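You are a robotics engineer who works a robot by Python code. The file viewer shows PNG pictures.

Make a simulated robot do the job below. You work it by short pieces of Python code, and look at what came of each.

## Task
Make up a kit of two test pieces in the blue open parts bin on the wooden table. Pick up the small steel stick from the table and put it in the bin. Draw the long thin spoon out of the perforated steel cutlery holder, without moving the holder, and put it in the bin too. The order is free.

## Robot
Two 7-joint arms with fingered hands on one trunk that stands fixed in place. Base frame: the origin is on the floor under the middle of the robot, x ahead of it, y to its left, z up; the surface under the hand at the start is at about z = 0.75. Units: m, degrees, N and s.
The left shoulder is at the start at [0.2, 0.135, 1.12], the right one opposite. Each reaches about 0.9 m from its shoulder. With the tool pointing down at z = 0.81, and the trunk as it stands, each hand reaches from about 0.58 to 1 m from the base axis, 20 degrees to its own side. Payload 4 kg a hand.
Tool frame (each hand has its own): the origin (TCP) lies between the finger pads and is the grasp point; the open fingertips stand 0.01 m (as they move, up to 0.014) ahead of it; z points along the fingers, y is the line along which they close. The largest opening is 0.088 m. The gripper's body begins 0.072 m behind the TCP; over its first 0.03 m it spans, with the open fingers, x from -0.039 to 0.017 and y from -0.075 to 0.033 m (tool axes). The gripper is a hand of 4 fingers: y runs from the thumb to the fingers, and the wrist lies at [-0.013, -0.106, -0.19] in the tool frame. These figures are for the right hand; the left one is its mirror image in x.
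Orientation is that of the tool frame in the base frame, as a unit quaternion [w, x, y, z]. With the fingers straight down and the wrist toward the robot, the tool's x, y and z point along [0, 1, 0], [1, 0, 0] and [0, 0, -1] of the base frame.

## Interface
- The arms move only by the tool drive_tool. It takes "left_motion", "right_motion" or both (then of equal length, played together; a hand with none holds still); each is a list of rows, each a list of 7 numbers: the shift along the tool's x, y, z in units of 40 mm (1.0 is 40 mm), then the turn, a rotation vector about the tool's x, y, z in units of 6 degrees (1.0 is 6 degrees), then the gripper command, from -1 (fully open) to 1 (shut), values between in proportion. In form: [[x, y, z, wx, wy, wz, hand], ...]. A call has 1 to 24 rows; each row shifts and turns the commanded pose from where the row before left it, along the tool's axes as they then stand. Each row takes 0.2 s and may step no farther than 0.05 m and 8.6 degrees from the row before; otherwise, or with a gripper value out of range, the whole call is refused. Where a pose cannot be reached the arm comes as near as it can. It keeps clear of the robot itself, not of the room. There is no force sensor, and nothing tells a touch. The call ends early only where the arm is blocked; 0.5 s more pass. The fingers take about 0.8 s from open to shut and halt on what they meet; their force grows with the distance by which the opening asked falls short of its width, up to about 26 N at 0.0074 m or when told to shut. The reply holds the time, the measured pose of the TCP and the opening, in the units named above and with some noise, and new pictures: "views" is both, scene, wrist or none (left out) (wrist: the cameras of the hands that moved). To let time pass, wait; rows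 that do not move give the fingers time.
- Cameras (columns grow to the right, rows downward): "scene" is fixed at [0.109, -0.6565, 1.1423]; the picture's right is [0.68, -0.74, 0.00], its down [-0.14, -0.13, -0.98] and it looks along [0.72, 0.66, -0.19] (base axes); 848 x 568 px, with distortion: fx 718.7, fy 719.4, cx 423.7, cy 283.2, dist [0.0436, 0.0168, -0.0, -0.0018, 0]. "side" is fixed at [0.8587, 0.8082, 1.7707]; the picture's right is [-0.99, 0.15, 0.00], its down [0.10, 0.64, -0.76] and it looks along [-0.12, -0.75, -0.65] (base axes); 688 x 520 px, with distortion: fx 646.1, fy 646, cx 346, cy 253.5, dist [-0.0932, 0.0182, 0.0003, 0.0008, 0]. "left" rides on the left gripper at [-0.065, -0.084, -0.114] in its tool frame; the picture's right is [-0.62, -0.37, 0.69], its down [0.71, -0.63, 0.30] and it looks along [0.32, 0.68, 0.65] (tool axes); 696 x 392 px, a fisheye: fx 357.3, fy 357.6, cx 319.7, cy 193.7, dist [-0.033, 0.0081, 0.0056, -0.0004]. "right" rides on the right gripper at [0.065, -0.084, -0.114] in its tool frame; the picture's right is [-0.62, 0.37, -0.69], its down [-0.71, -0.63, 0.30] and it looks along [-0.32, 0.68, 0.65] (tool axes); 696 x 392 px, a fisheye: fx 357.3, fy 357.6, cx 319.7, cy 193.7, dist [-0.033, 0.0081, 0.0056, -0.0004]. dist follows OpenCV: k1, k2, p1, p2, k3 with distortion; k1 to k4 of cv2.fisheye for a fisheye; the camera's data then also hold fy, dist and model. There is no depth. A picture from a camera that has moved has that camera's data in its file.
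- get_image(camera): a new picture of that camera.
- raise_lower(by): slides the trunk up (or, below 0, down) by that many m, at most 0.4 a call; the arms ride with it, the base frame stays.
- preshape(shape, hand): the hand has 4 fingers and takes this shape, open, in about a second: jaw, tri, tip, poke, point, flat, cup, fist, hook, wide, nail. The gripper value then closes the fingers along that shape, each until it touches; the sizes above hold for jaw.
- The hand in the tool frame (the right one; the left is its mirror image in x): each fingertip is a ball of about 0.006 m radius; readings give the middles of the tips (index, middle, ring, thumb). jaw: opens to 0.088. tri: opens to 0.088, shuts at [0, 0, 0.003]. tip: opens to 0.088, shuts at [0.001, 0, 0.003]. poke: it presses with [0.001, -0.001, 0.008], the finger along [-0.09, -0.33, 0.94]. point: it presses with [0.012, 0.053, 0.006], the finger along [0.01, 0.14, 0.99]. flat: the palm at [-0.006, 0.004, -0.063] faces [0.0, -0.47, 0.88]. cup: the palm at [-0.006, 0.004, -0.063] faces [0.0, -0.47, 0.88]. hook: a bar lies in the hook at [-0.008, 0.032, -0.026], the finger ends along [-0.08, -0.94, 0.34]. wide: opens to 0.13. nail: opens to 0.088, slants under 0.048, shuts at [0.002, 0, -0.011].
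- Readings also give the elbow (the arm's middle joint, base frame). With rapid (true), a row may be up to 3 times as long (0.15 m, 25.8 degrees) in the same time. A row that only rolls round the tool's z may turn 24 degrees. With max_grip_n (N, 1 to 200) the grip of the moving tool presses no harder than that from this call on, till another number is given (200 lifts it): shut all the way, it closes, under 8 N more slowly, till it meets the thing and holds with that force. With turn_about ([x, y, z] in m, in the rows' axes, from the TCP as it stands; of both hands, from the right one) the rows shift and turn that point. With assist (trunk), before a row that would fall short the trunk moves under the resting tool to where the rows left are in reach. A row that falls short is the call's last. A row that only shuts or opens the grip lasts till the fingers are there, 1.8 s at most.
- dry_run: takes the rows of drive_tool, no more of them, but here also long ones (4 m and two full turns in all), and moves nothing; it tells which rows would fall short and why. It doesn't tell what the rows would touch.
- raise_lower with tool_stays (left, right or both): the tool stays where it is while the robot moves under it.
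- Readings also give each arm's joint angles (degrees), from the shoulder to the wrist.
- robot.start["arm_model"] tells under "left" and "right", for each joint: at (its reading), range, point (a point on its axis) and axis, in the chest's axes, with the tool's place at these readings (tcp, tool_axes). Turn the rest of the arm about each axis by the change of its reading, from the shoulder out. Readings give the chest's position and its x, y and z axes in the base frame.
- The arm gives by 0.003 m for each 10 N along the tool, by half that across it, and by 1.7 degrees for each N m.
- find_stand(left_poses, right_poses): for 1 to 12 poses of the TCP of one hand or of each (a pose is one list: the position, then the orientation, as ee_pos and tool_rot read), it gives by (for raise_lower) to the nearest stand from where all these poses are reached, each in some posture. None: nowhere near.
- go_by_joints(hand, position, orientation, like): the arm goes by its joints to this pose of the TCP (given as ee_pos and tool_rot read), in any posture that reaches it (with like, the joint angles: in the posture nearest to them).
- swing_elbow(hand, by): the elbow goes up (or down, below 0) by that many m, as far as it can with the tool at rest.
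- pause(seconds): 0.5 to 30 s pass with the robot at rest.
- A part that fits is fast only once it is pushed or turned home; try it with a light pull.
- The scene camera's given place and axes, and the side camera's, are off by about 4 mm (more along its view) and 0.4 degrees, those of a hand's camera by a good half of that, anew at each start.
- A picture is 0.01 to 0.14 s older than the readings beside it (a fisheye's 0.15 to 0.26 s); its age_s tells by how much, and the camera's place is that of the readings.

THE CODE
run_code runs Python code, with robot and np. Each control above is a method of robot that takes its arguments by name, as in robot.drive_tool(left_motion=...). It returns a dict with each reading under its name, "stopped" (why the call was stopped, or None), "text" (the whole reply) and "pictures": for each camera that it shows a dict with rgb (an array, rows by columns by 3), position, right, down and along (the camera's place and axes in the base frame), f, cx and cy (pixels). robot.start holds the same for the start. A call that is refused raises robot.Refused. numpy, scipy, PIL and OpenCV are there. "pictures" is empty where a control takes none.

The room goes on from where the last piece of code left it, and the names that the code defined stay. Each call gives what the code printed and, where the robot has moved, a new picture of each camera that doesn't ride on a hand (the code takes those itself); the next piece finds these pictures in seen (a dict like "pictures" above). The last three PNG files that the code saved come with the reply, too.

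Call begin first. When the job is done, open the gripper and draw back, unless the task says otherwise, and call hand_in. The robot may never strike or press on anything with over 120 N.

Request:
begin()

```text
The code runs in /workdir/runs/start0.
time_s: 0.0
left_ee_pos: [0.5832, 0.0892, 1.1215]
left_tool_rot: [-0.001, 0.707, 0.707, 0.0]
left_grip_width: 0.0878
left_shape: jaw
left_fingertips: [[-0.0046, 0.0485, 0.0022], [0.0085, 0.0496, 0.0029], [0.023, 0.0499, 0.0008], [-0.0004, -0.0498, 0.0012]]
left_joint angles: [-7.8, -5.2, -1.0, 133.6, -15.8, 15.4, 20.6]
left_elbow: [0.2026, 0.1345, 1.4791]
right_ee_pos: [0.5417, -0.3775, 1.1788]
right_tool_rot: [-0.001, 0.707, 0.707, 0.0]
right_grip_width: 0.0877
right_shape: jaw
right_fingertips: [[0.0048, 0.0488, 0.0021], [-0.009, 0.0496, 0.0033], [-0.0226, 0.0501, -0.0001], [0.0003, -0.0495, 0.0005]]
right_joint angles: [43.7, 1.0, -3.8, 115.6, 39.9, 43.9, -72.1]
right_elbow: [0.2267, -0.1675, 1.481]
trunk travel left (down, up): [-0.575, 0.195]
chest position: [0.2003, 0.0006, 1.1193]
chest axes: [[1.0, 0.0, -0.0011], [0.0, 1.0, 0.0002], [0.0011, -0.0002, 1.0]]
at 0 s; pictures: scene, side
```

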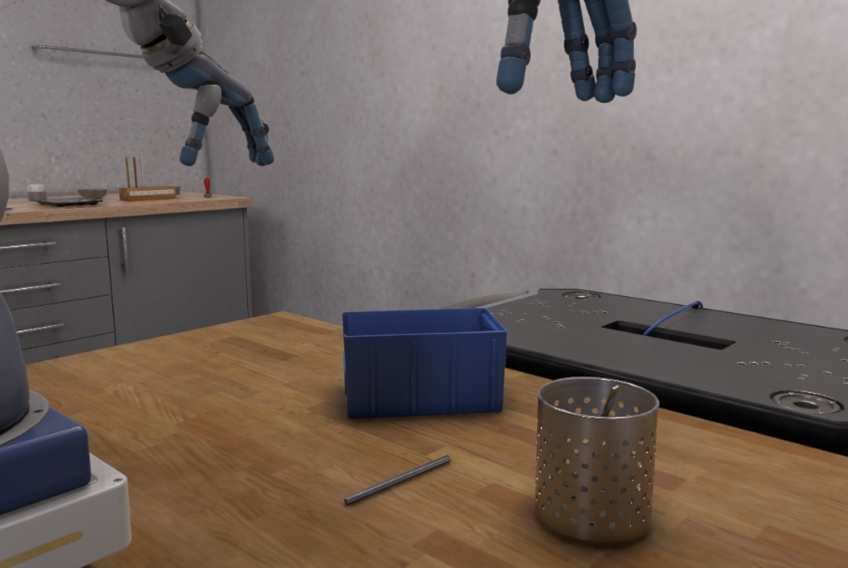

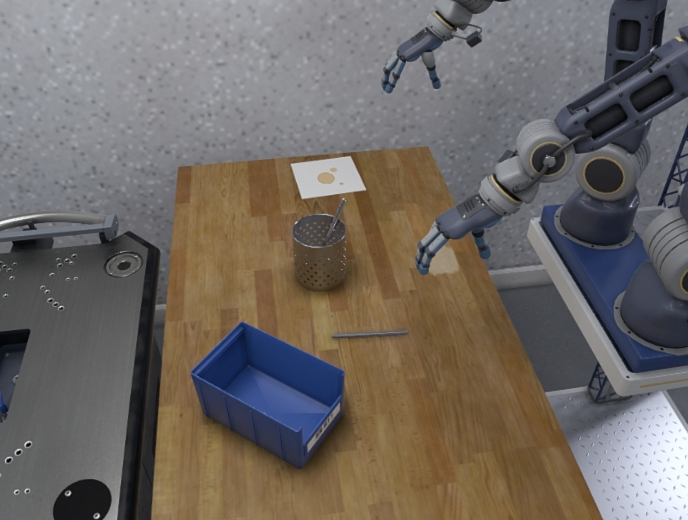

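```python
import cv2, json
from PIL import Image
print(robot.start.keys())
print(robot.start['arm_model'])
P0 = robot.start['pictures']
for k,v in P0.items():
    print(k, {a:(b if a!='rgb' else b.shape) for a,b in v.items()})
l = robot.get_image(camera='left'); r = robot.get_image(camera='right')
print(l['text'])
for k,v in list(l['pictures'].items())+list(r['pictures'].items()):
    print(k, {a:(b if a!='rgb' else b.shape) for a,b in v.items()})
im = np.vstack([l['pictures']['left']['rgb'], r['pictures']['right']['rgb']])
Image.fromarray(im).save('a.png')
def crop(p,x0,y0,x1,y1,s,fn):
    rgb = p['rgb'] if isinstance(p,dict) else p
    im = Image.fromarray(rgb[y0:y1,x0:x1]).resize(((x1-x0)*s,(y1-y0)*s),Image.BICUBIC)
    im.save(fn)
crop(P0['scene'],320,290,680,560,3,'b.png')
crop(P0['side'],180,180,430,480,4,'c.png')
```

```text
dict_keys(['stopped', 'text', 'time_s', 'left_ee_pos', 'left_tool_rot', 'left_grip_width', 'left_shape', 'left_fingertips', 'left_joint angles', 'left_elbow', 'right_ee_pos', 'right_tool_rot', 'right_grip_width', 'right_shape', 'right_fingertips', 'right_joint angles', 'right_elbow', 'trunk travel left (down, up)', 'chest position', 'chest axes', 'pictures', 'arm_model'])
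{'left': {'at': [-7.78, -5.25, -1.02, 133.6, -15.77, 15.39, 20.59], 'range': [[-124.0, 124.0], [-84.0, 118.0], [-147.0, 147.0], [2.0, 147.0], [-164.0, 164.0], [-115.0, 115.0], [-172.0, 172.0]], 'point': [[-0.0011, 0.1352, -0.1495], [-0.0012, 0.1352, 0.0005], [-0.0112, 0.1366, 0.1081], [0.0023, 0.1354, 0.3628], [0.1048, 0.1232, 0.3284], [0.2741, 0.1029, 0.1938], [0.3163, 0.1028, 0.1379]], 'axis': [[-0.0011, 0.0002, 1.0], [0.1354, 0.9908, 0.0], [0.0917, -0.0126, -0.9957], [0.1178, 0.993, -0.0017], [-0.7793, 0.0935, 0.6196], [0.2806, 0.9362, 0.2118], [-0.6027, 0.0002, 0.798]], 'slides': [False, False, False, False, False, False, False], 'tcp': [0.3802, 0.0902, 0.0041], 'tool_axes': [[0.0, 1.0, -0.0002], [1.0, 0.0, 0.0011], [0.0011, -0.0002, -1.0]]}, 'right': {'at': [43.71, 0.98, -3.78, 115.59, 39.89, 43.89, -72.09], 'range': [[-124.0, 124.0], [-84.0, 118.0], [-147.0, 147.0], [2.0, 147.0], [-164.0, 164.0], [-115.0, 115.0], [-172.0, 172.0]], 'point': [[-0.0011, -0.1348, -0.1495], [-0.0012, -0.1348, 0.0005], [0.0, -0.1361, 0.1086], [0.0278, -0.1663, 0.3603], [0.1008, -0.2459, 0.3477], [0.2322, -0.3893, 0.2507], [0.2744, -0.3893, 0.1948]], 'axis': [[0.0011, -0.0002, -1.0], [0.691, 0.7229, 0.0006], [0.0112, -0.0116, 0.9999], [0.7372, 0.6757, -0.0004], [0.6045, -0.6597, -0.4465], [0.7593, 0.3076, 0.5735], [0.6027, -0.0001, -0.798]], 'slides': [False, False, False, False, False, False, False], 'tcp': [0.3383, -0.3767, 0.061], 'tool_axes': [[0.0, 1.0, -0.0001], [1.0, 0.0, 0.0011], [0.0011, -0.0001, -1.0]]}}
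scene {'position': array([ 0.109 , -0.6565,  1.1423]), 'right': array([ 0.6773, -0.7357,  0.    ]), 'down': array([-0.1401, -0.129 , -0.9817]), 'along': array([ 0.7222,  0.6649, -0.1904]), 'f': 718.7, 'cx': 423.7, 'cy': 283.2, 'fy': 719.4, 'dist': array([ 0.0436,  0.0168, -0.    , -0.0018,  0.    ]), 'model': 'radial', 'age_s': 0.097, 'rgb': (568, 848, 3)}
right {'position': array([ 0.4582, -0.3134,  1.2925]), 'right': array([ 0.3671, -0.6197,  0.6938]), 'down': array([-0.631 , -0.7139, -0.3038]), 'along': array([ 0.6835, -0.3262, -0.653 ]), 'f': 357.3, 'cx': 319.7, 'cy': 193.7, 'fy': 357.6, 'dist': array([-0.033 ,  0.0081,  0.0056, -0.0004]), 'model': 'fisheye', 'age_s': 0.194, 'rgb': (392, 696, 3)}
left {'position': array([0.4999, 0.0235, 1.2349]), 'right': array([-0.3692, -0.6196, -0.6926]), 'down': array([-0.6301,  0.7148, -0.3035]), 'along': array([ 0.6832,  0.3244, -0.6543]), 'f': 357.3, 'cx': 319.7, 'cy': 193.7, 'fy': 357.6, 'dist': array([-0.033 ,  0.0081,  0.0056, -0.0004]), 'model': 'fisheye', 'age_s': 0.216, 'rgb': (392, 696, 3)}
side {'position': array([0.8587, 0.8082, 1.7707]), 'right': array([-0.9879,  0.1549,  0.    ]), 'down': array([ 0.1003,  0.6397, -0.7621]), 'along': array([-0.118 , -0.7529, -0.6475]), 'f': 646.1, 'cx': 346.0, 'cy': 253.5, 'fy': 646.0, 'dist': array([-0.0932,  0.0182,  0.0003,  0.0008,  0.    ]), 'model': 'radial', 'age_s': 0.069, 'rgb': (520, 688, 3)}
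taken
left {'position': array([0.4999, 0.0235, 1.2349]), 'right': array([-0.3692, -0.6196, -0.6926]), 'down': array([-0.6301,  0.7148, -0.3035]), 'along': array([ 0.6832,  0.3244, -0.6543]), 'f': 357.3, 'cx': 319.7, 'cy': 193.7, 'fy': 357.6, 'dist': array([-0.033 ,  0.0081,  0.0056, -0.0004]), 'model': 'fisheye', 'age_s': 0.216, 'rgb': (392, 696, 3)}
right {'position': array([ 0.4582, -0.3134,  1.2925]), 'right': array([ 0.3671, -0.6197,  0.6938]), 'down': array([-0.631 , -0.7139, -0.3038]), 'along': array([ 0.6835, -0.3262, -0.653 ]), 'f': 357.3, 'cx': 319.7, 'cy': 193.7, 'fy': 357.6, 'dist': array([-0.033 ,  0.0081,  0.0056, -0.0004]), 'model': 'fisheye', 'age_s': 0.194, 'rgb': (392, 696, 3)}
at 0 s; pictures: a.png, b.png, c.png
```

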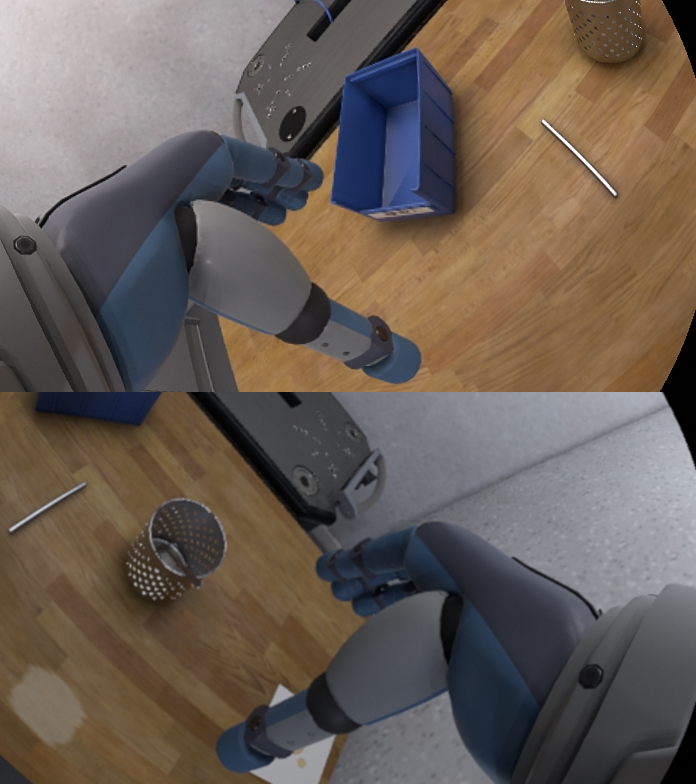

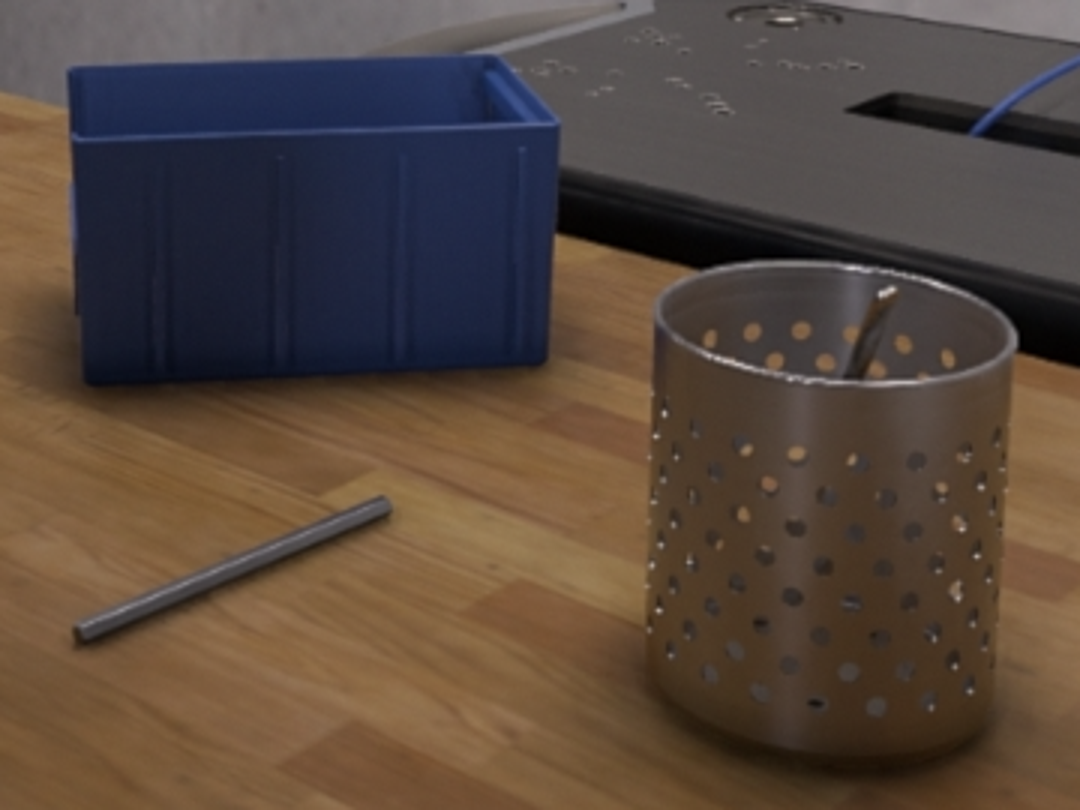

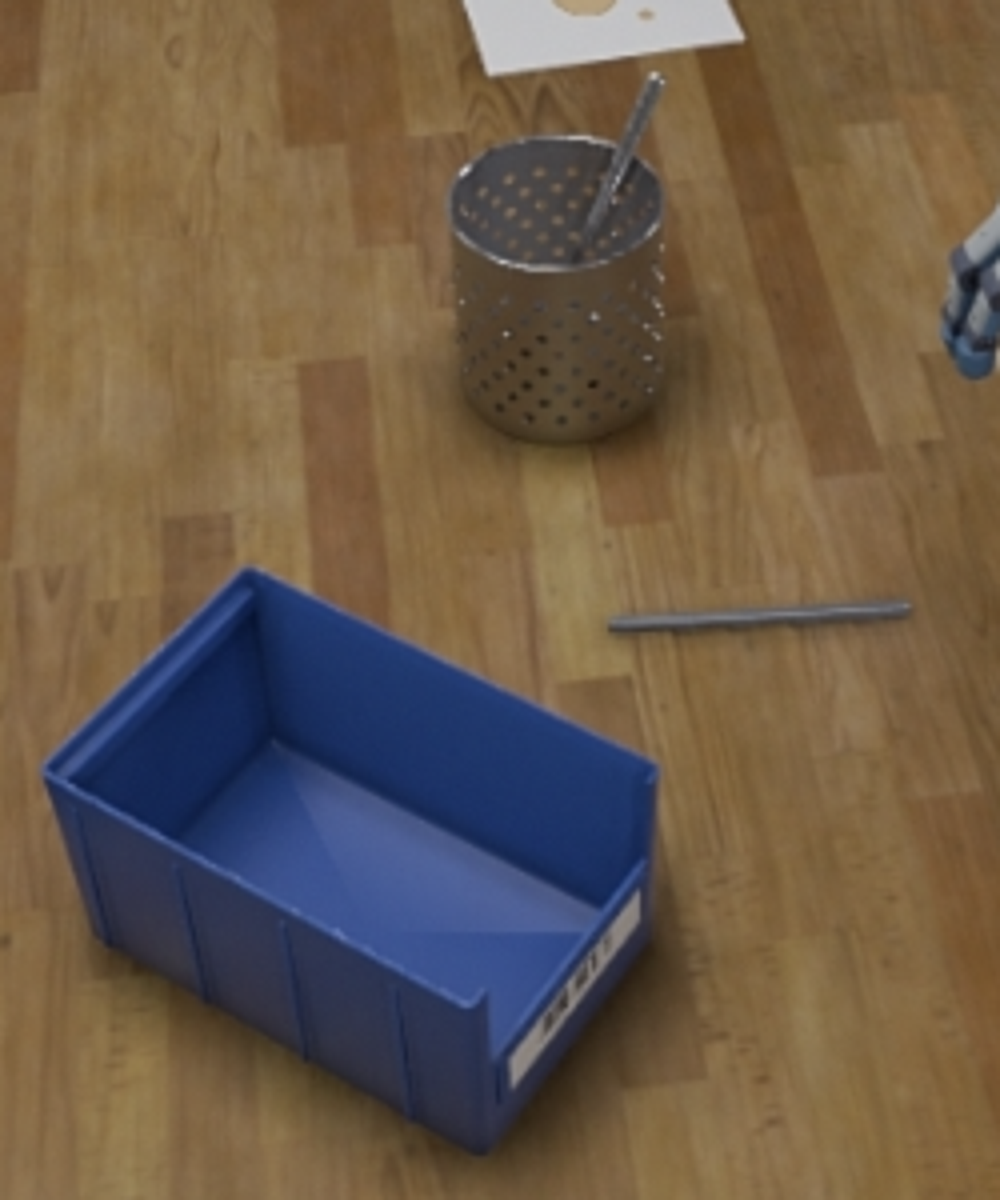

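```python
from scipy.spatial.transform import Rotation as Rot
from scipy.optimize import least_squares
np.set_printoptions(precision=4, suppress=True)
def K(p): return np.array([[p['f'],0,p['cx']],[0,p['fy'],p['cy']],[0,0,1.]])
def Rm(p): return np.array([p['right'],p['down'],p['along']])
def ray(p,uv):
    a=np.array([[uv]],float)
    if p['model']=='fisheye': n=cv2.fisheye.undistortPoints(a,K(p),np.array(p['dist'],float))[0,0]
    else: n=cv2.undistortPoints(a,K(p),np.array(p['dist'],float))[0,0]
    d=Rm(p).T@np.array([n[0],n[1],1.]); return np.array(p['position']),d/np.linalg.norm(d)
def proj(p,X):
    X=np.atleast_2d(X).astype(float)
    c=(X-p['position'])@Rm(p).T
    if p['model']=='fisheye':
        r=np.hypot(c[:,0],c[:,1]); th=np.arctan2(r,c[:,2]); k=p['dist']
        td=th*(1+k[0]*th**2+k[1]*th**4+k[2]*th**6+k[3]*th**8)
        return np.stack([p['f']*td*c[:,0]/r+p['cx'],p['fy']*td*c[:,1]/r+p['cy']],1)
    return cv2.projectPoints(c,np.zeros(3),np.zeros(3),K(p),np.array(p['dist'],float))[0][:,0]
def tri(obs):
    A=np.zeros((3,3));b=np.zeros(3)
    rs=[ray(p,uv) for p,uv in obs]
    for o,d in rs:
        M=np.eye(3)-np.outer(d,d);A+=M;b+=M@o
    X=np.linalg.solve(A,b)
    return X,np.array([np.linalg.norm(np.cross(X-o,d)) for o,d in rs])
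def onz(p,uv,z):
    o,d=ray(p,uv); return o+d*(z-o[2])/d[2]
S=P0['scene'];D=P0['side'];L=P0['left'];R=P0['right']
sb=lambda x,y:(320+(x+.5)/3-.5,290+(y+.5)/3-.5)
dc=lambda x,y:(180+(x+.5)/4-.5,180+(y+.5)/4-.5)
print('stick far',tri([(S,sb(388,505)),(D,dc(610,625)),(L,(543,121)),(R,(86,485-392))]))
print('stick near',tri([(S,sb(80,635)),(D,dc(912,608)),(L,(616,195)),(R,(10,531-392))]))
print('spoon top',tri([(S,sb(888,290)),(D,dc(655,76))]))
print('bin1',tri([(S,sb(558,122)),(D,dc(248,568)),(L,(417,48))]))
print('bin2',tri([(S,sb(493,56)),(D,dc(45,772)),(L,(345,80))]))
print('bin3',tri([(S,sb(72,68)),(D,dc(480,1000)),(L,(332,201))]))
print('bin4',tri([(S,sb(76,140)),(D,dc(655,770))]))
print('bin bottom',tri([(S,sb(86,385)),(D,dc(652,935)),(L,(455,213))]))
print('rim c',tri([(S,sb(836,323)),(D,dc(556,203)),(R,(188,538-392))]))
crop(R,100,80,260,230,6,'a.png')
```

```text
stick far (array([ 0.7461, -0.1108,  0.7585]), array([0.0015, 0.0023, 0.0029, 0.0037]))
stick near (array([ 0.589 , -0.097 ,  0.7592]), array([0.0028, 0.0045, 0.0023, 0.0056]))
spoon top (array([ 0.6817, -0.3633,  0.9268]), array([0.0011, 0.0011]))
bin1 (array([ 0.9235, -0.0653,  0.8774]), array([0.0024, 0.0014, 0.0017]))
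bin2 (array([1.0171, 0.0476, 0.8763]), array([0.0026, 0.0004, 0.0029]))
bin3 (array([0.8412, 0.1913, 0.8779]), array([0.0016, 0.0038, 0.0027]))
bin4 (array([0.7512, 0.0861, 0.8769]), array([0.0011, 0.0011]))
bin bottom (array([0.7529, 0.0843, 0.755 ]), array([0.0019, 0.0023, 0.0016]))
rim c (array([ 0.7472, -0.3082,  0.8865]), array([0.0036, 0.0023, 0.0027]))
at 0 s; pictures: a.png
```

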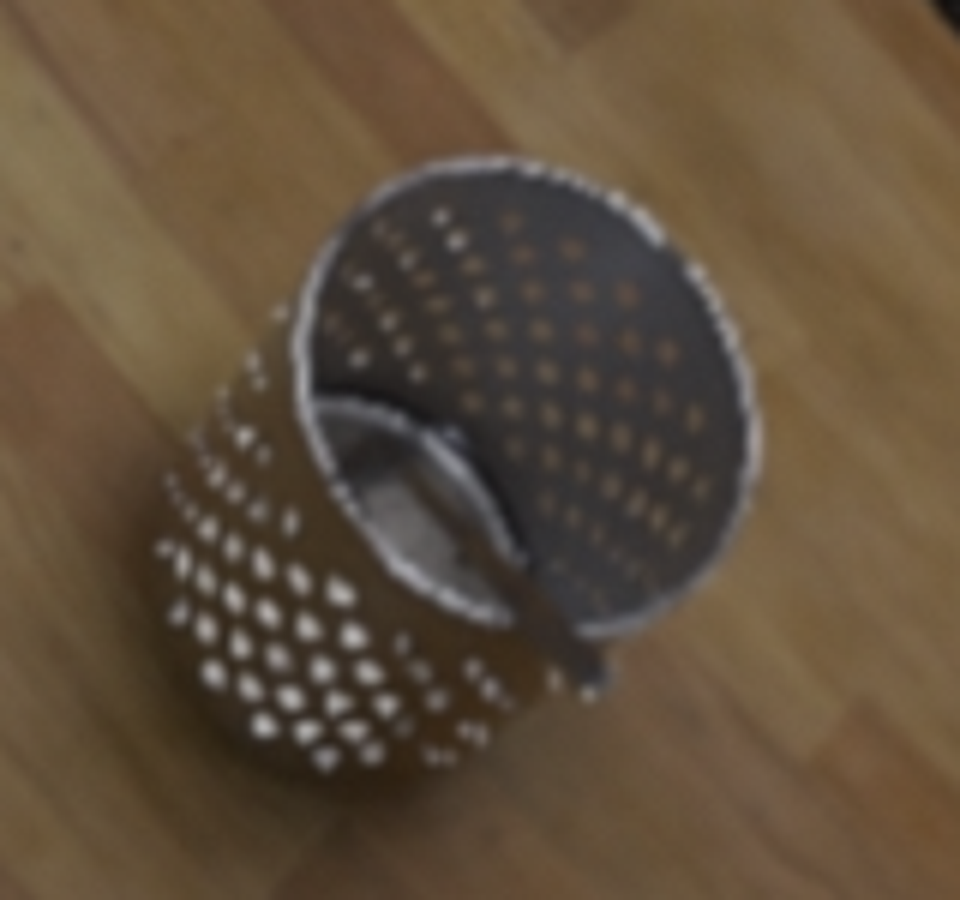

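```python
st = dict(robot.start)
def q2R(q): return Rot.from_quat([q[1],q[2],q[3],q[0]]).as_matrix()
def R2q(M):
    q=Rot.from_matrix(M).as_quat(); return [float(q[3]),float(q[0]),float(q[1]),float(q[2])]
def upd(r):
    for k,v in r.items():
        if k!='pictures': st[k]=v
    return r
def pose(h): return np.array(st[h+'_ee_pos']),q2R(st[h+'_tool_rot'])
grip={'left':-1.,'right':-1.}
def mkrows(p0,R0,p1,R1,g,step=0.03,ang=6,n=None):
    rv=Rot.from_matrix(R0.T@R1).as_rotvec()
    if n is None: n=max(1,int(np.ceil(np.linalg.norm(p1-p0)/step)),int(np.ceil(np.degrees(np.linalg.norm(rv))/ang)))
    rows=[];Rc=R0
    for i in range(n):
        d=Rc.T@((p1-p0)/n)
        rows.append([*map(float,d/0.04),*map(float,np.degrees(rv/n)/6),float(g)])
        Rc=Rc@Rot.from_rotvec(rv/n).as_matrix()
    return rows
def show(h):
    p,M=pose(h)
    print(h,'t',st['time_s'],'p',p,'z',M[:,2],'y',M[:,1],'w',st[h+'_grip_width'],'j',st[h+'_joint angles'],'elb',st[h+'_elbow'],'stopped',st['stopped'])
def move(h,p1=None,R1=None,g=None,step=0.03,ang=6,verbose=True,**kw):
    p0,R0=pose(h)
    p1=p0 if p1 is None else np.array(p1,float); R1=R0 if R1 is None else R1
    if g is not None: grip[h]=g
    rows=mkrows(p0,R0,p1,R1,grip[h],step,ang)
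    for i in range(0,len(rows),24):
        r=upd(robot.drive_tool(**{h+'_motion':rows[i:i+24]},**kw))
        if r['stopped']: print('STOP',r['text']);break
    p,M=pose(h)
    if verbose:
        show(h); print('  err',p-p1,np.degrees(Rot.from_matrix(M@R1.T).as_rotvec()))
    return r
def dry(h,wps):
    p0,R0=pose(h);rows=[]
    for p1,R1 in wps:
        rows+=mkrows(p0,R0,np.array(p1,float),R1,grip[h],n=1);p0,R0=np.array(p1,float),R1
    return robot.dry_run(**{h+'_motion':rows})
Rd=np.array([[0,1,0],[1,0,0],[0,0,-1.]])
def Rz(a): return Rot.from_euler('z',a,degrees=True).as_matrix()
def Rx(a): return Rot.from_euler('x',a,degrees=True).as_matrix()
def Ry(a): return Rot.from_euler('y',a,degrees=True).as_matrix()
def pic(c): return robot.get_image(camera=c)['pictures'][c]
print(dry('right',[([0.66,-0.42,1.02],Rd)])['text'])
move('right',[0.66,-0.42,1.02],Rd)
R1=pic('right'); Image.fromarray(R1['rgb']).resize((1392,784),Image.BICUBIC).save('a.png')
```

```text
every row is in reach
right fingertips at the last pose, as now bent (base frame): [[0.707, -0.415, 1.02], [0.708, -0.429, 1.019], [0.708, -0.443, 1.022], [0.608, -0.42, 1.02]]
right t 2.5 p [ 0.6575 -0.4193  1.0198] z [-0.0014  0.0014 -1.    ] y [ 1.      0.     -0.0014] w 0.0877 j [43.4, 29.5, 4.1, 106.6, 57.0, 25.2, -89.1] elb [0.3547, -0.2749, 1.4197] stopped None
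  err [-0.0025  0.0007 -0.0002] [0.081 0.081 0.   ]
at 2 s; pictures: scene, side, a.png
```

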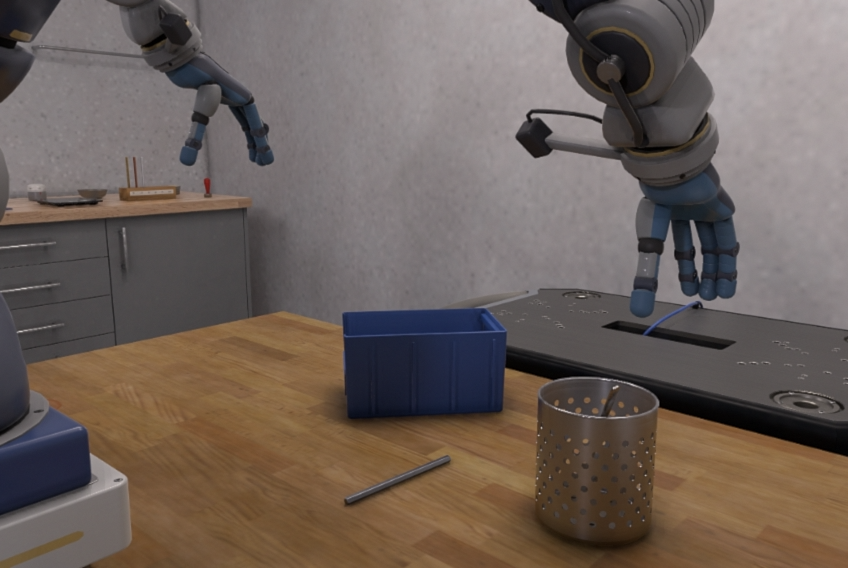

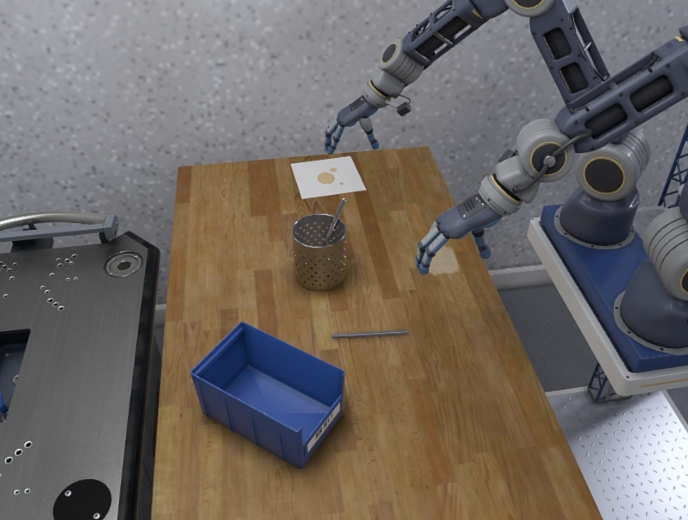

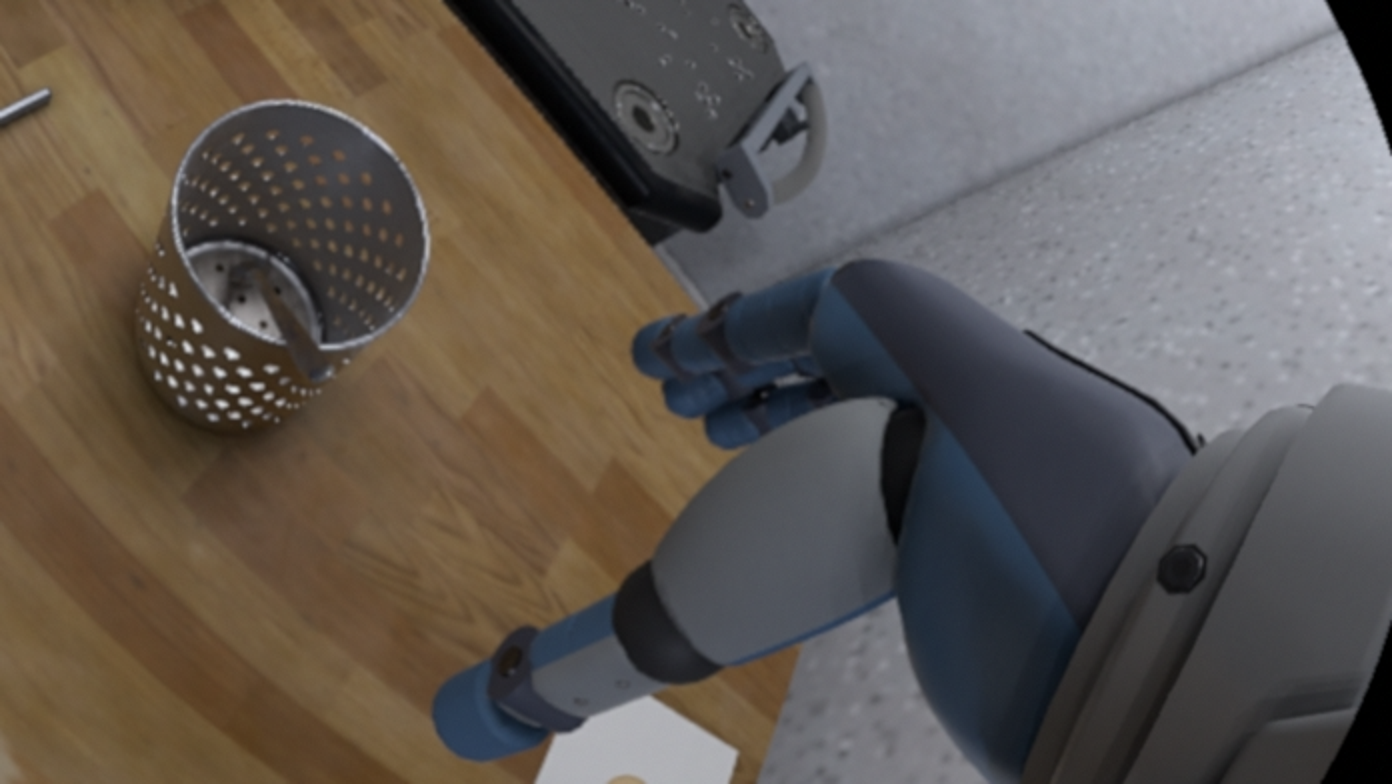

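```python
crop(R1,60,40,230,220,5,'a.png')
move('right',[0.76,-0.36,0.99],Rd)
R2=pic('right'); Image.fromarray(R2['rgb']).resize((1392,784),Image.BICUBIC).save('b.png')
print(R2['position'])
```

```text
right t 3.9 p [ 0.7609 -0.3617  0.9912] z [ 0.     -0.0028 -1.    ] y [1. 0. 0.] w 0.0877 j [28.1, 39.0, 0.7, 94.9, 52.8, 19.8, -74.1] elb [0.4247, -0.2555, 1.3767] stopped None
  err [ 0.0009 -0.0017  0.0012] [-0.1621  0.      0.    ]
[ 0.6777 -0.297   1.1038]
at 4 s; pictures: scene, side, a.png, b.png
```

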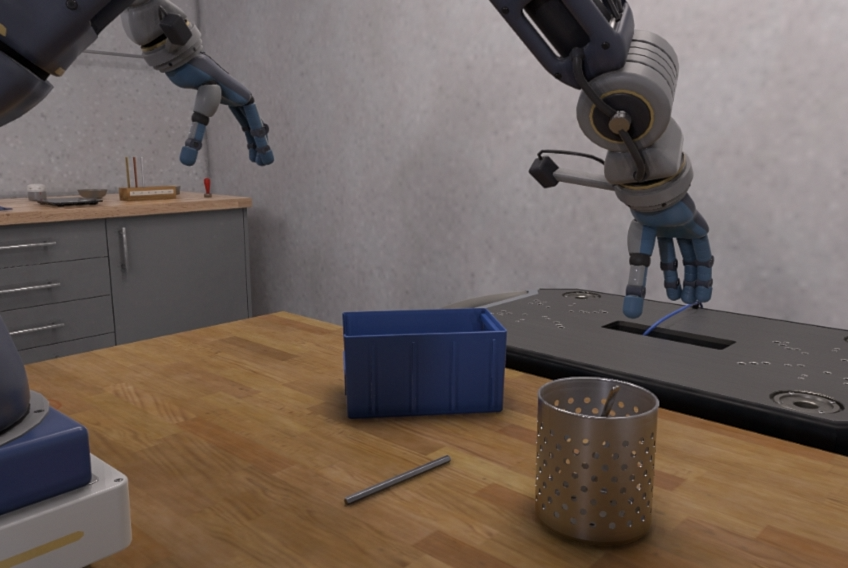

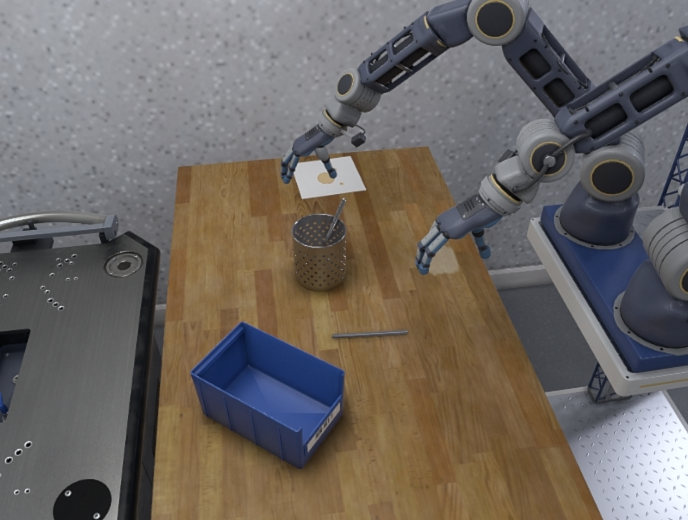

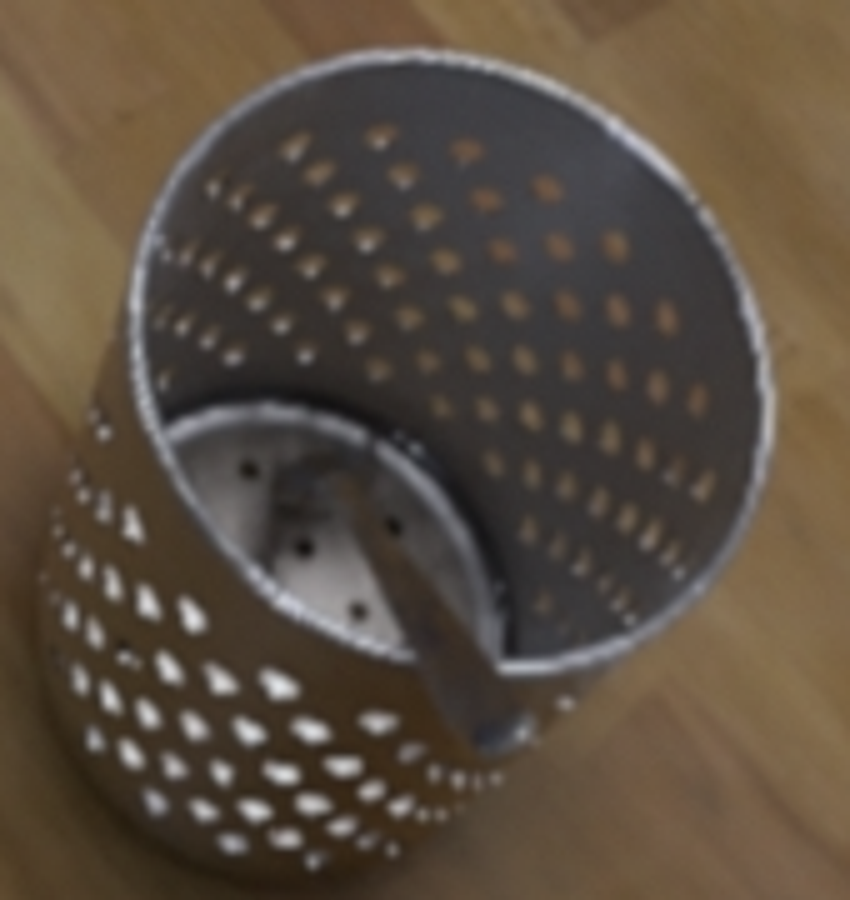

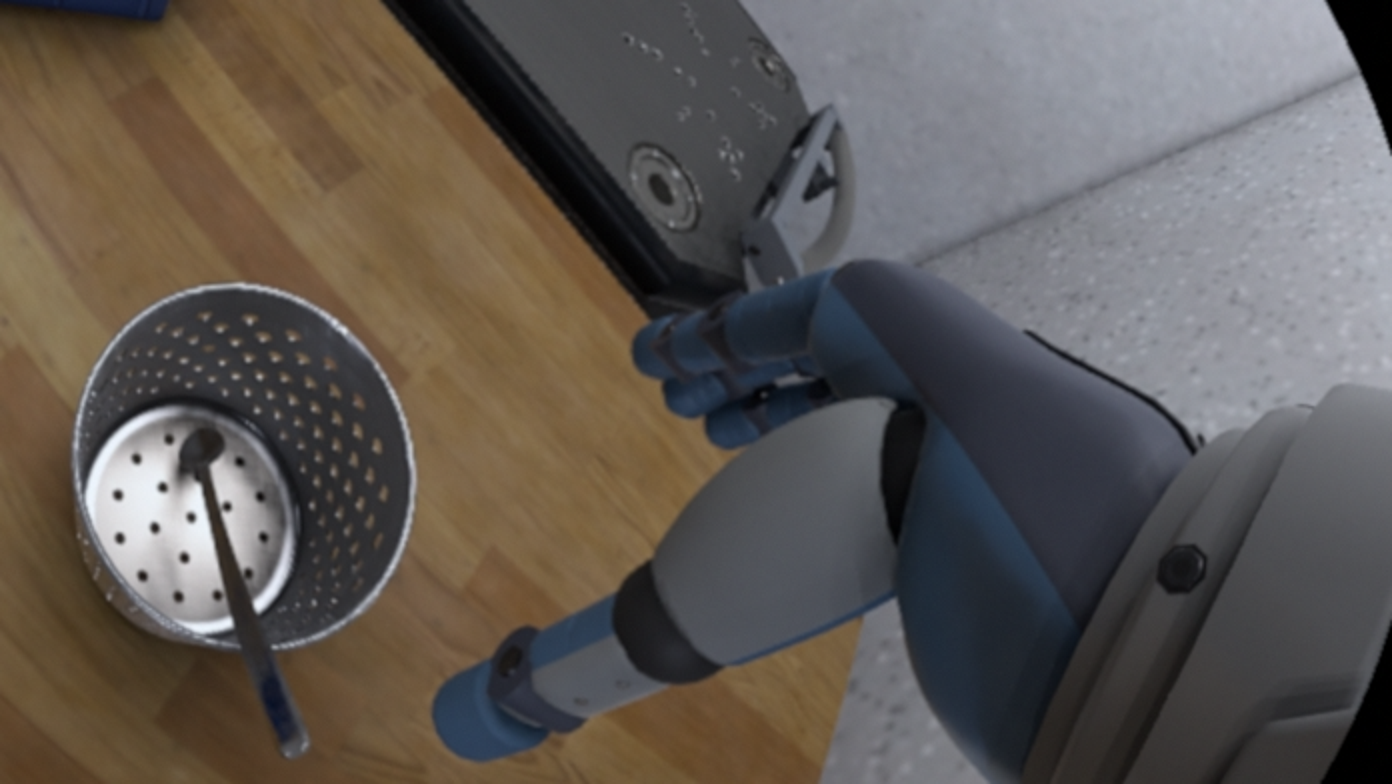

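```python
crop(R2,25,130,215,390,4,'a.png')
move('right',[0.70,-0.27,0.99],Rd)
R3=pic('right'); Image.fromarray(R3['rgb']).resize((1392,784),Image.BICUBIC).save('b.png')
print(R3['position'])
```

```text
right t 5.3 p [ 0.6989 -0.2688  0.9897] z [ 0.0014 -0.0042 -1.    ] y [1.     0.     0.0014] w 0.0877 j [40.2, 30.5, 24.9, 116.5, 63.0, 0.9, -85.2] elb [0.3716, -0.2602, 1.4101] stopped None
  err [-0.0011  0.0012 -0.0003] [-0.2431 -0.081   0.    ]
[ 0.6168 -0.2043  1.1028]
at 5 s; pictures: scene, side, a.png, b.png
```

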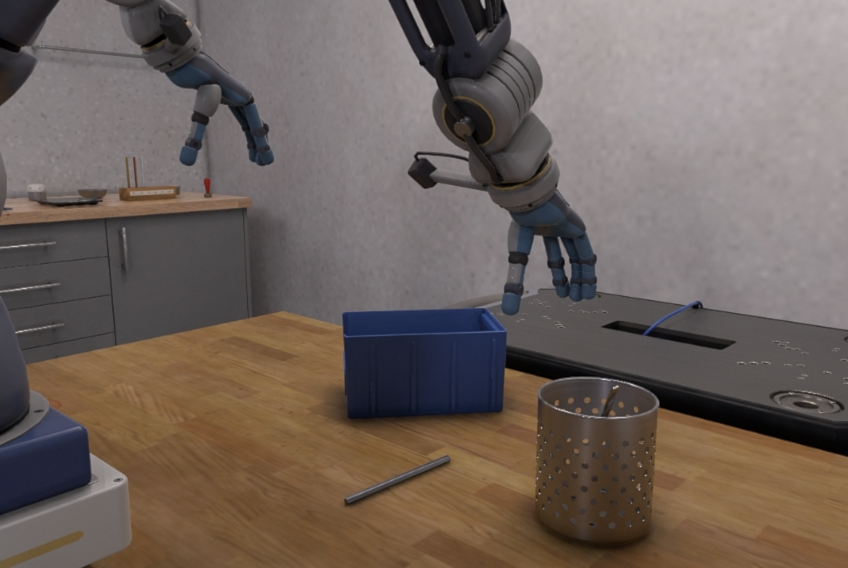

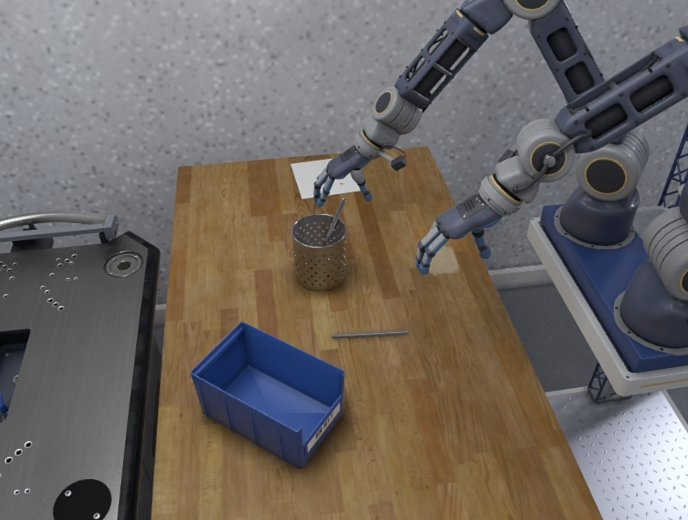

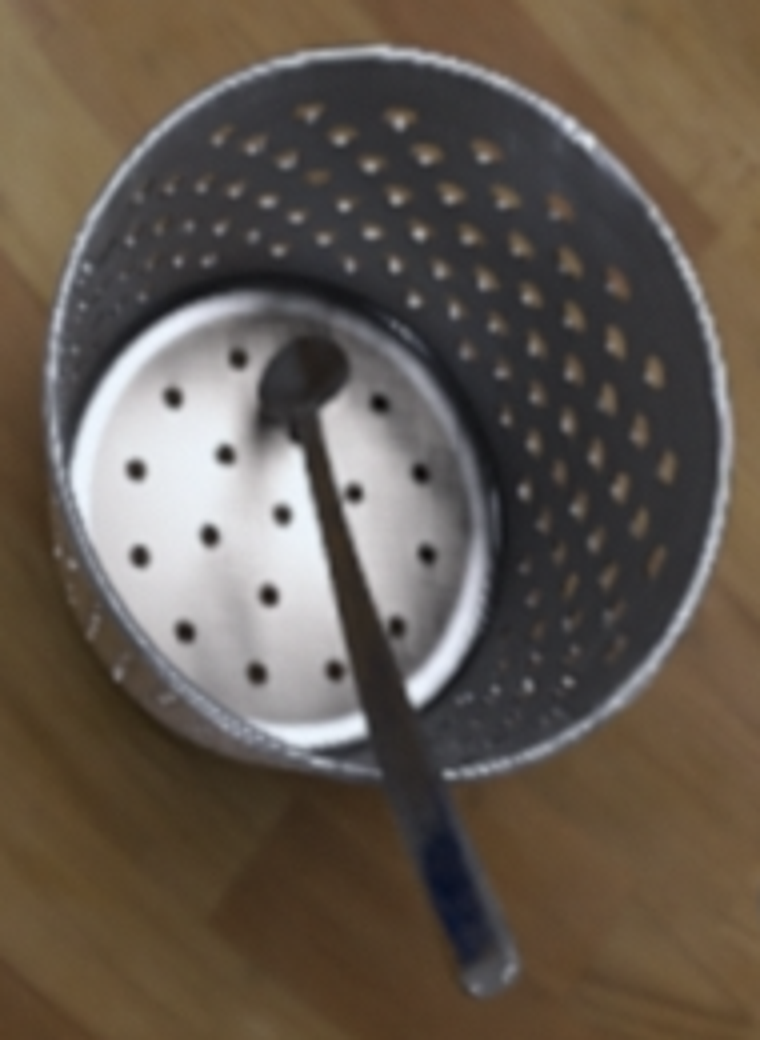

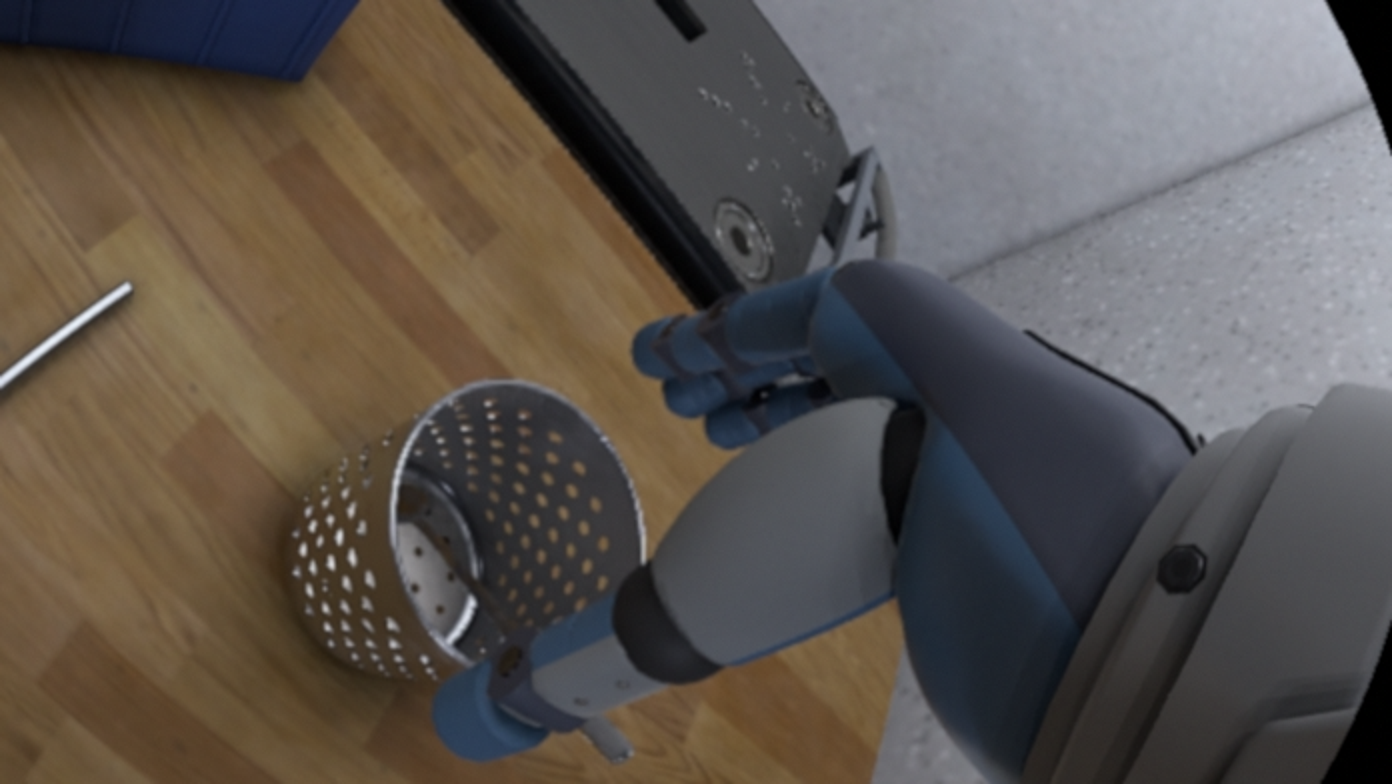

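```python
def cc(x0,y0,s): return lambda x,y:(x0+(x+.5)/s-.5,y0+(y+.5)/s-.5)
c0=cc(100,80,6);c1=cc(60,40,5);c2=cc(25,130,4);h2=cc(0,0,2)
top=tri([(R,c0(597,685)),(R1,c1(507,742)),(R2,c2(492,990)),(R3,h2(624,756))]);print('top',top)
print('top all',tri([(R1,c1(507,742)),(R2,c2(492,990)),(R3,h2(624,756)),(S,sb(888,290)),(D,dc(655,76))]))
print('neck',tri([(R1,c1(345,490)),(R2,c2(308,410))]))
rim=[(R1,[c1(*a) for a in [(410,55),(620,130),(768,400),(700,590),(540,668),(290,603),(137,320),(215,125)]]),
(R2,[c2(*a) for a in [(360,50),(580,135),(725,440),(650,680),(470,775),(180,705),(50,380),(130,155)]]),
(R3,[h2(*a) for a in [(500,382),(600,432),(642,530),(393,520),(415,435),(440,642)]])]
def res(x):
    return [np.linalg.norm(onz(p,uv,x[2])[:2]-x[:2])-x[3] for p,us in rim for uv in us]
s=least_squares(res,[.747,-.308,.886,.055]);print(s.x,np.abs(s.fun).max())
hc=s.x
print('floor centre',onz(R2,c2(282,514),0.757),'bowl tip',onz(R2,c2(315,337),0.759),'rim contact',onz(R2,c2(412,778),hc[2]),onz(R1,c1(455,665),hc[2]))
print('width at rim',np.linalg.norm(onz(R2,c2(383,778),hc[2])-onz(R2,c2(441,776),hc[2])))
print('width at top',np.linalg.norm(onz(R2,c2(458,975),.922)-onz(R2,c2(518,955),.922)))
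print('stick far',tri([(R,(86,485-392)),(R1,h2(50,96)),(R3,h2(131,288))]))
for z in (0.755,0.758): print(onz(R3,h2(131,288),z),onz(R,(86,93),z),onz(R,(10,139),z),onz(L,(543,121),z),onz(L,(616,195),z))
```

```text
top (array([ 0.6859, -0.3579,  0.9222]), array([0.0008, 0.0007, 0.0018, 0.0018]))
top all (array([ 0.6844, -0.3586,  0.9257]), array([0.0013, 0.0039, 0.0023, 0.0038, 0.004 ]))
neck (array([ 0.7717, -0.2918,  0.779 ]), array([0.0012, 0.0012]))
[ 0.752  -0.3036  0.8835  0.0596] 0.0024447637614541454
floor centre [ 0.7538 -0.3024  0.757 ] bowl tip [ 0.7914 -0.2794  0.759 ] rim contact [ 0.709  -0.3408  0.8835] [ 0.7079 -0.3441  0.8835]
width at rim 0.009552296862941123
width at top 0.008820890930433823
stick far (array([ 0.7483, -0.1081,  0.7599]), array([0.0019, 0.0008, 0.0015]))
[ 0.7499 -0.1052  0.755 ] [ 0.7521 -0.1077  0.755 ] [ 0.5954 -0.0923  0.755 ] [ 0.745  -0.1128  0.755 ] [ 0.5885 -0.0999  0.755 ]
[ 0.7487 -0.1061  0.758 ] [ 0.7505 -0.1089  0.758 ] [ 0.5947 -0.0936  0.758 ] [ 0.7435 -0.1119  0.758 ] [ 0.5879 -0.0991  0.758 ]
at 5 s; pictures: none, as the robot has not moved
```

```python
move('left',[0.50,0.42,1.15],Rd)
top=np.array([0.6855,-0.358,0.923]);neck=np.array([0.7717,-0.2918,0.779])
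a=(neck-top)/np.linalg.norm(neck-top);u=np.array([a[0],a[1],0]);u/=np.linalg.norm(u);Z=np.array([0,0,1.]);v=np.cross(Z,u);n=np.cross(a,v)
print(a,u,v,n)
def Rg(phi):
    z=np.cos(np.radians(phi))*a-np.sin(np.radians(phi))*v; y=-n; return np.stack([np.cross(y,z),y,z],1)
G=top+0.016*a
for phi in (90,80,70):
    print(phi,dry('right',[(G+0.08*Z+0.05*v,Rg(phi)),(G+0.05*v,Rg(phi)),(G,Rg(phi)),(G-0.17*a,Rg(phi))])['text'])
move('right',[0.62,-0.28,1.0],Rd)
r=upd(robot.preshape(shape='tri',hand='right'));print(r['right_fingertips'],r['right_grip_width'])
A=pic('scene');A2=pic('right')
r=upd(robot.drive_tool(right_motion=[[0,0,0,0,0,0,1]]));print(r['right_fingertips'],r['right_grip_width']);grip['right']=1
upd(robot.pause(seconds=0.5))
B=pic('scene');B2=pic('right')
Image.fromarray(np.hstack([A['rgb'][100:350,400:620],B['rgb'][100:350,400:620]])).resize((1320,750),Image.BICUBIC).save('a.png')
Image.fromarray(np.vstack([A2['rgb'],B2['rgb']])).save('b.png')
```

```text
left t 8.7 p [0.499  0.4211 1.1508] z [-0.0014  0.0014 -1.    ] y [ 1.      0.     -0.0014] w 0.0878 j [-52.3, -17.1, -98.4, 117.1, 17.9, 36.8, -62.5] elb [0.1624, 0.2434, 1.4627] stopped None
  err [-0.001   0.0011  0.0008] [0.081 0.081 0.   ]
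[ 0.4778  0.3669 -0.7982] [0.7931 0.6091 0.    ] [-0.6091  0.7931  0.    ] [0.633  0.4862 0.6024]
90 every row is in reach
right fingertips at the last pose, as now bent (base frame): [[0.579, -0.443, 1.019], [0.586, -0.439, 1.008], [0.591, -0.432, 0.997], [0.644, -0.393, 1.075]]
80 every row is in reach
right fingertips at the last pose, as now bent (base frame): [[0.58, -0.444, 1.019], [0.585, -0.438, 1.007], [0.588, -0.429, 0.997], [0.644, -0.393, 1.075]]
70 every row is in reach
right fingertips at the last pose, as now bent (base frame): [[0.581, -0.444, 1.019], [0.584, -0.436, 1.007], [0.586, -0.426, 0.998], [0.644, -0.392, 1.075]]
right t 9.9 p [ 0.6179 -0.282   0.9992] z [ 0.0028  0.0057 -1.    ] y [ 1.     -0.0028  0.0028] w 0.0877 j [69.9, 28.3, 50.6, 129.9, 57.5, -4.7, -87.8] elb [0.2929, -0.3064, 1.4251] stopped None
  err [-0.0021 -0.002  -0.0008] [ 0.3242 -0.1621 -0.1621]
[[0.0074, 0.0499, 0.0018], [-0.0064, 0.0498, 0.0027], [-0.0209, -0.0056, -0.0412], [0.0003, -0.0495, 0.0005]] 0.0864
[[0.0061, 0.0033, 0.0025], [-0.0081, 0.0028, 0.0041], [-0.0205, -0.0059, -0.0475], [-0.0003, -0.0062, 0.0034]] 0.0001
at 15 s; pictures: scene, side, a.png, b.png
```

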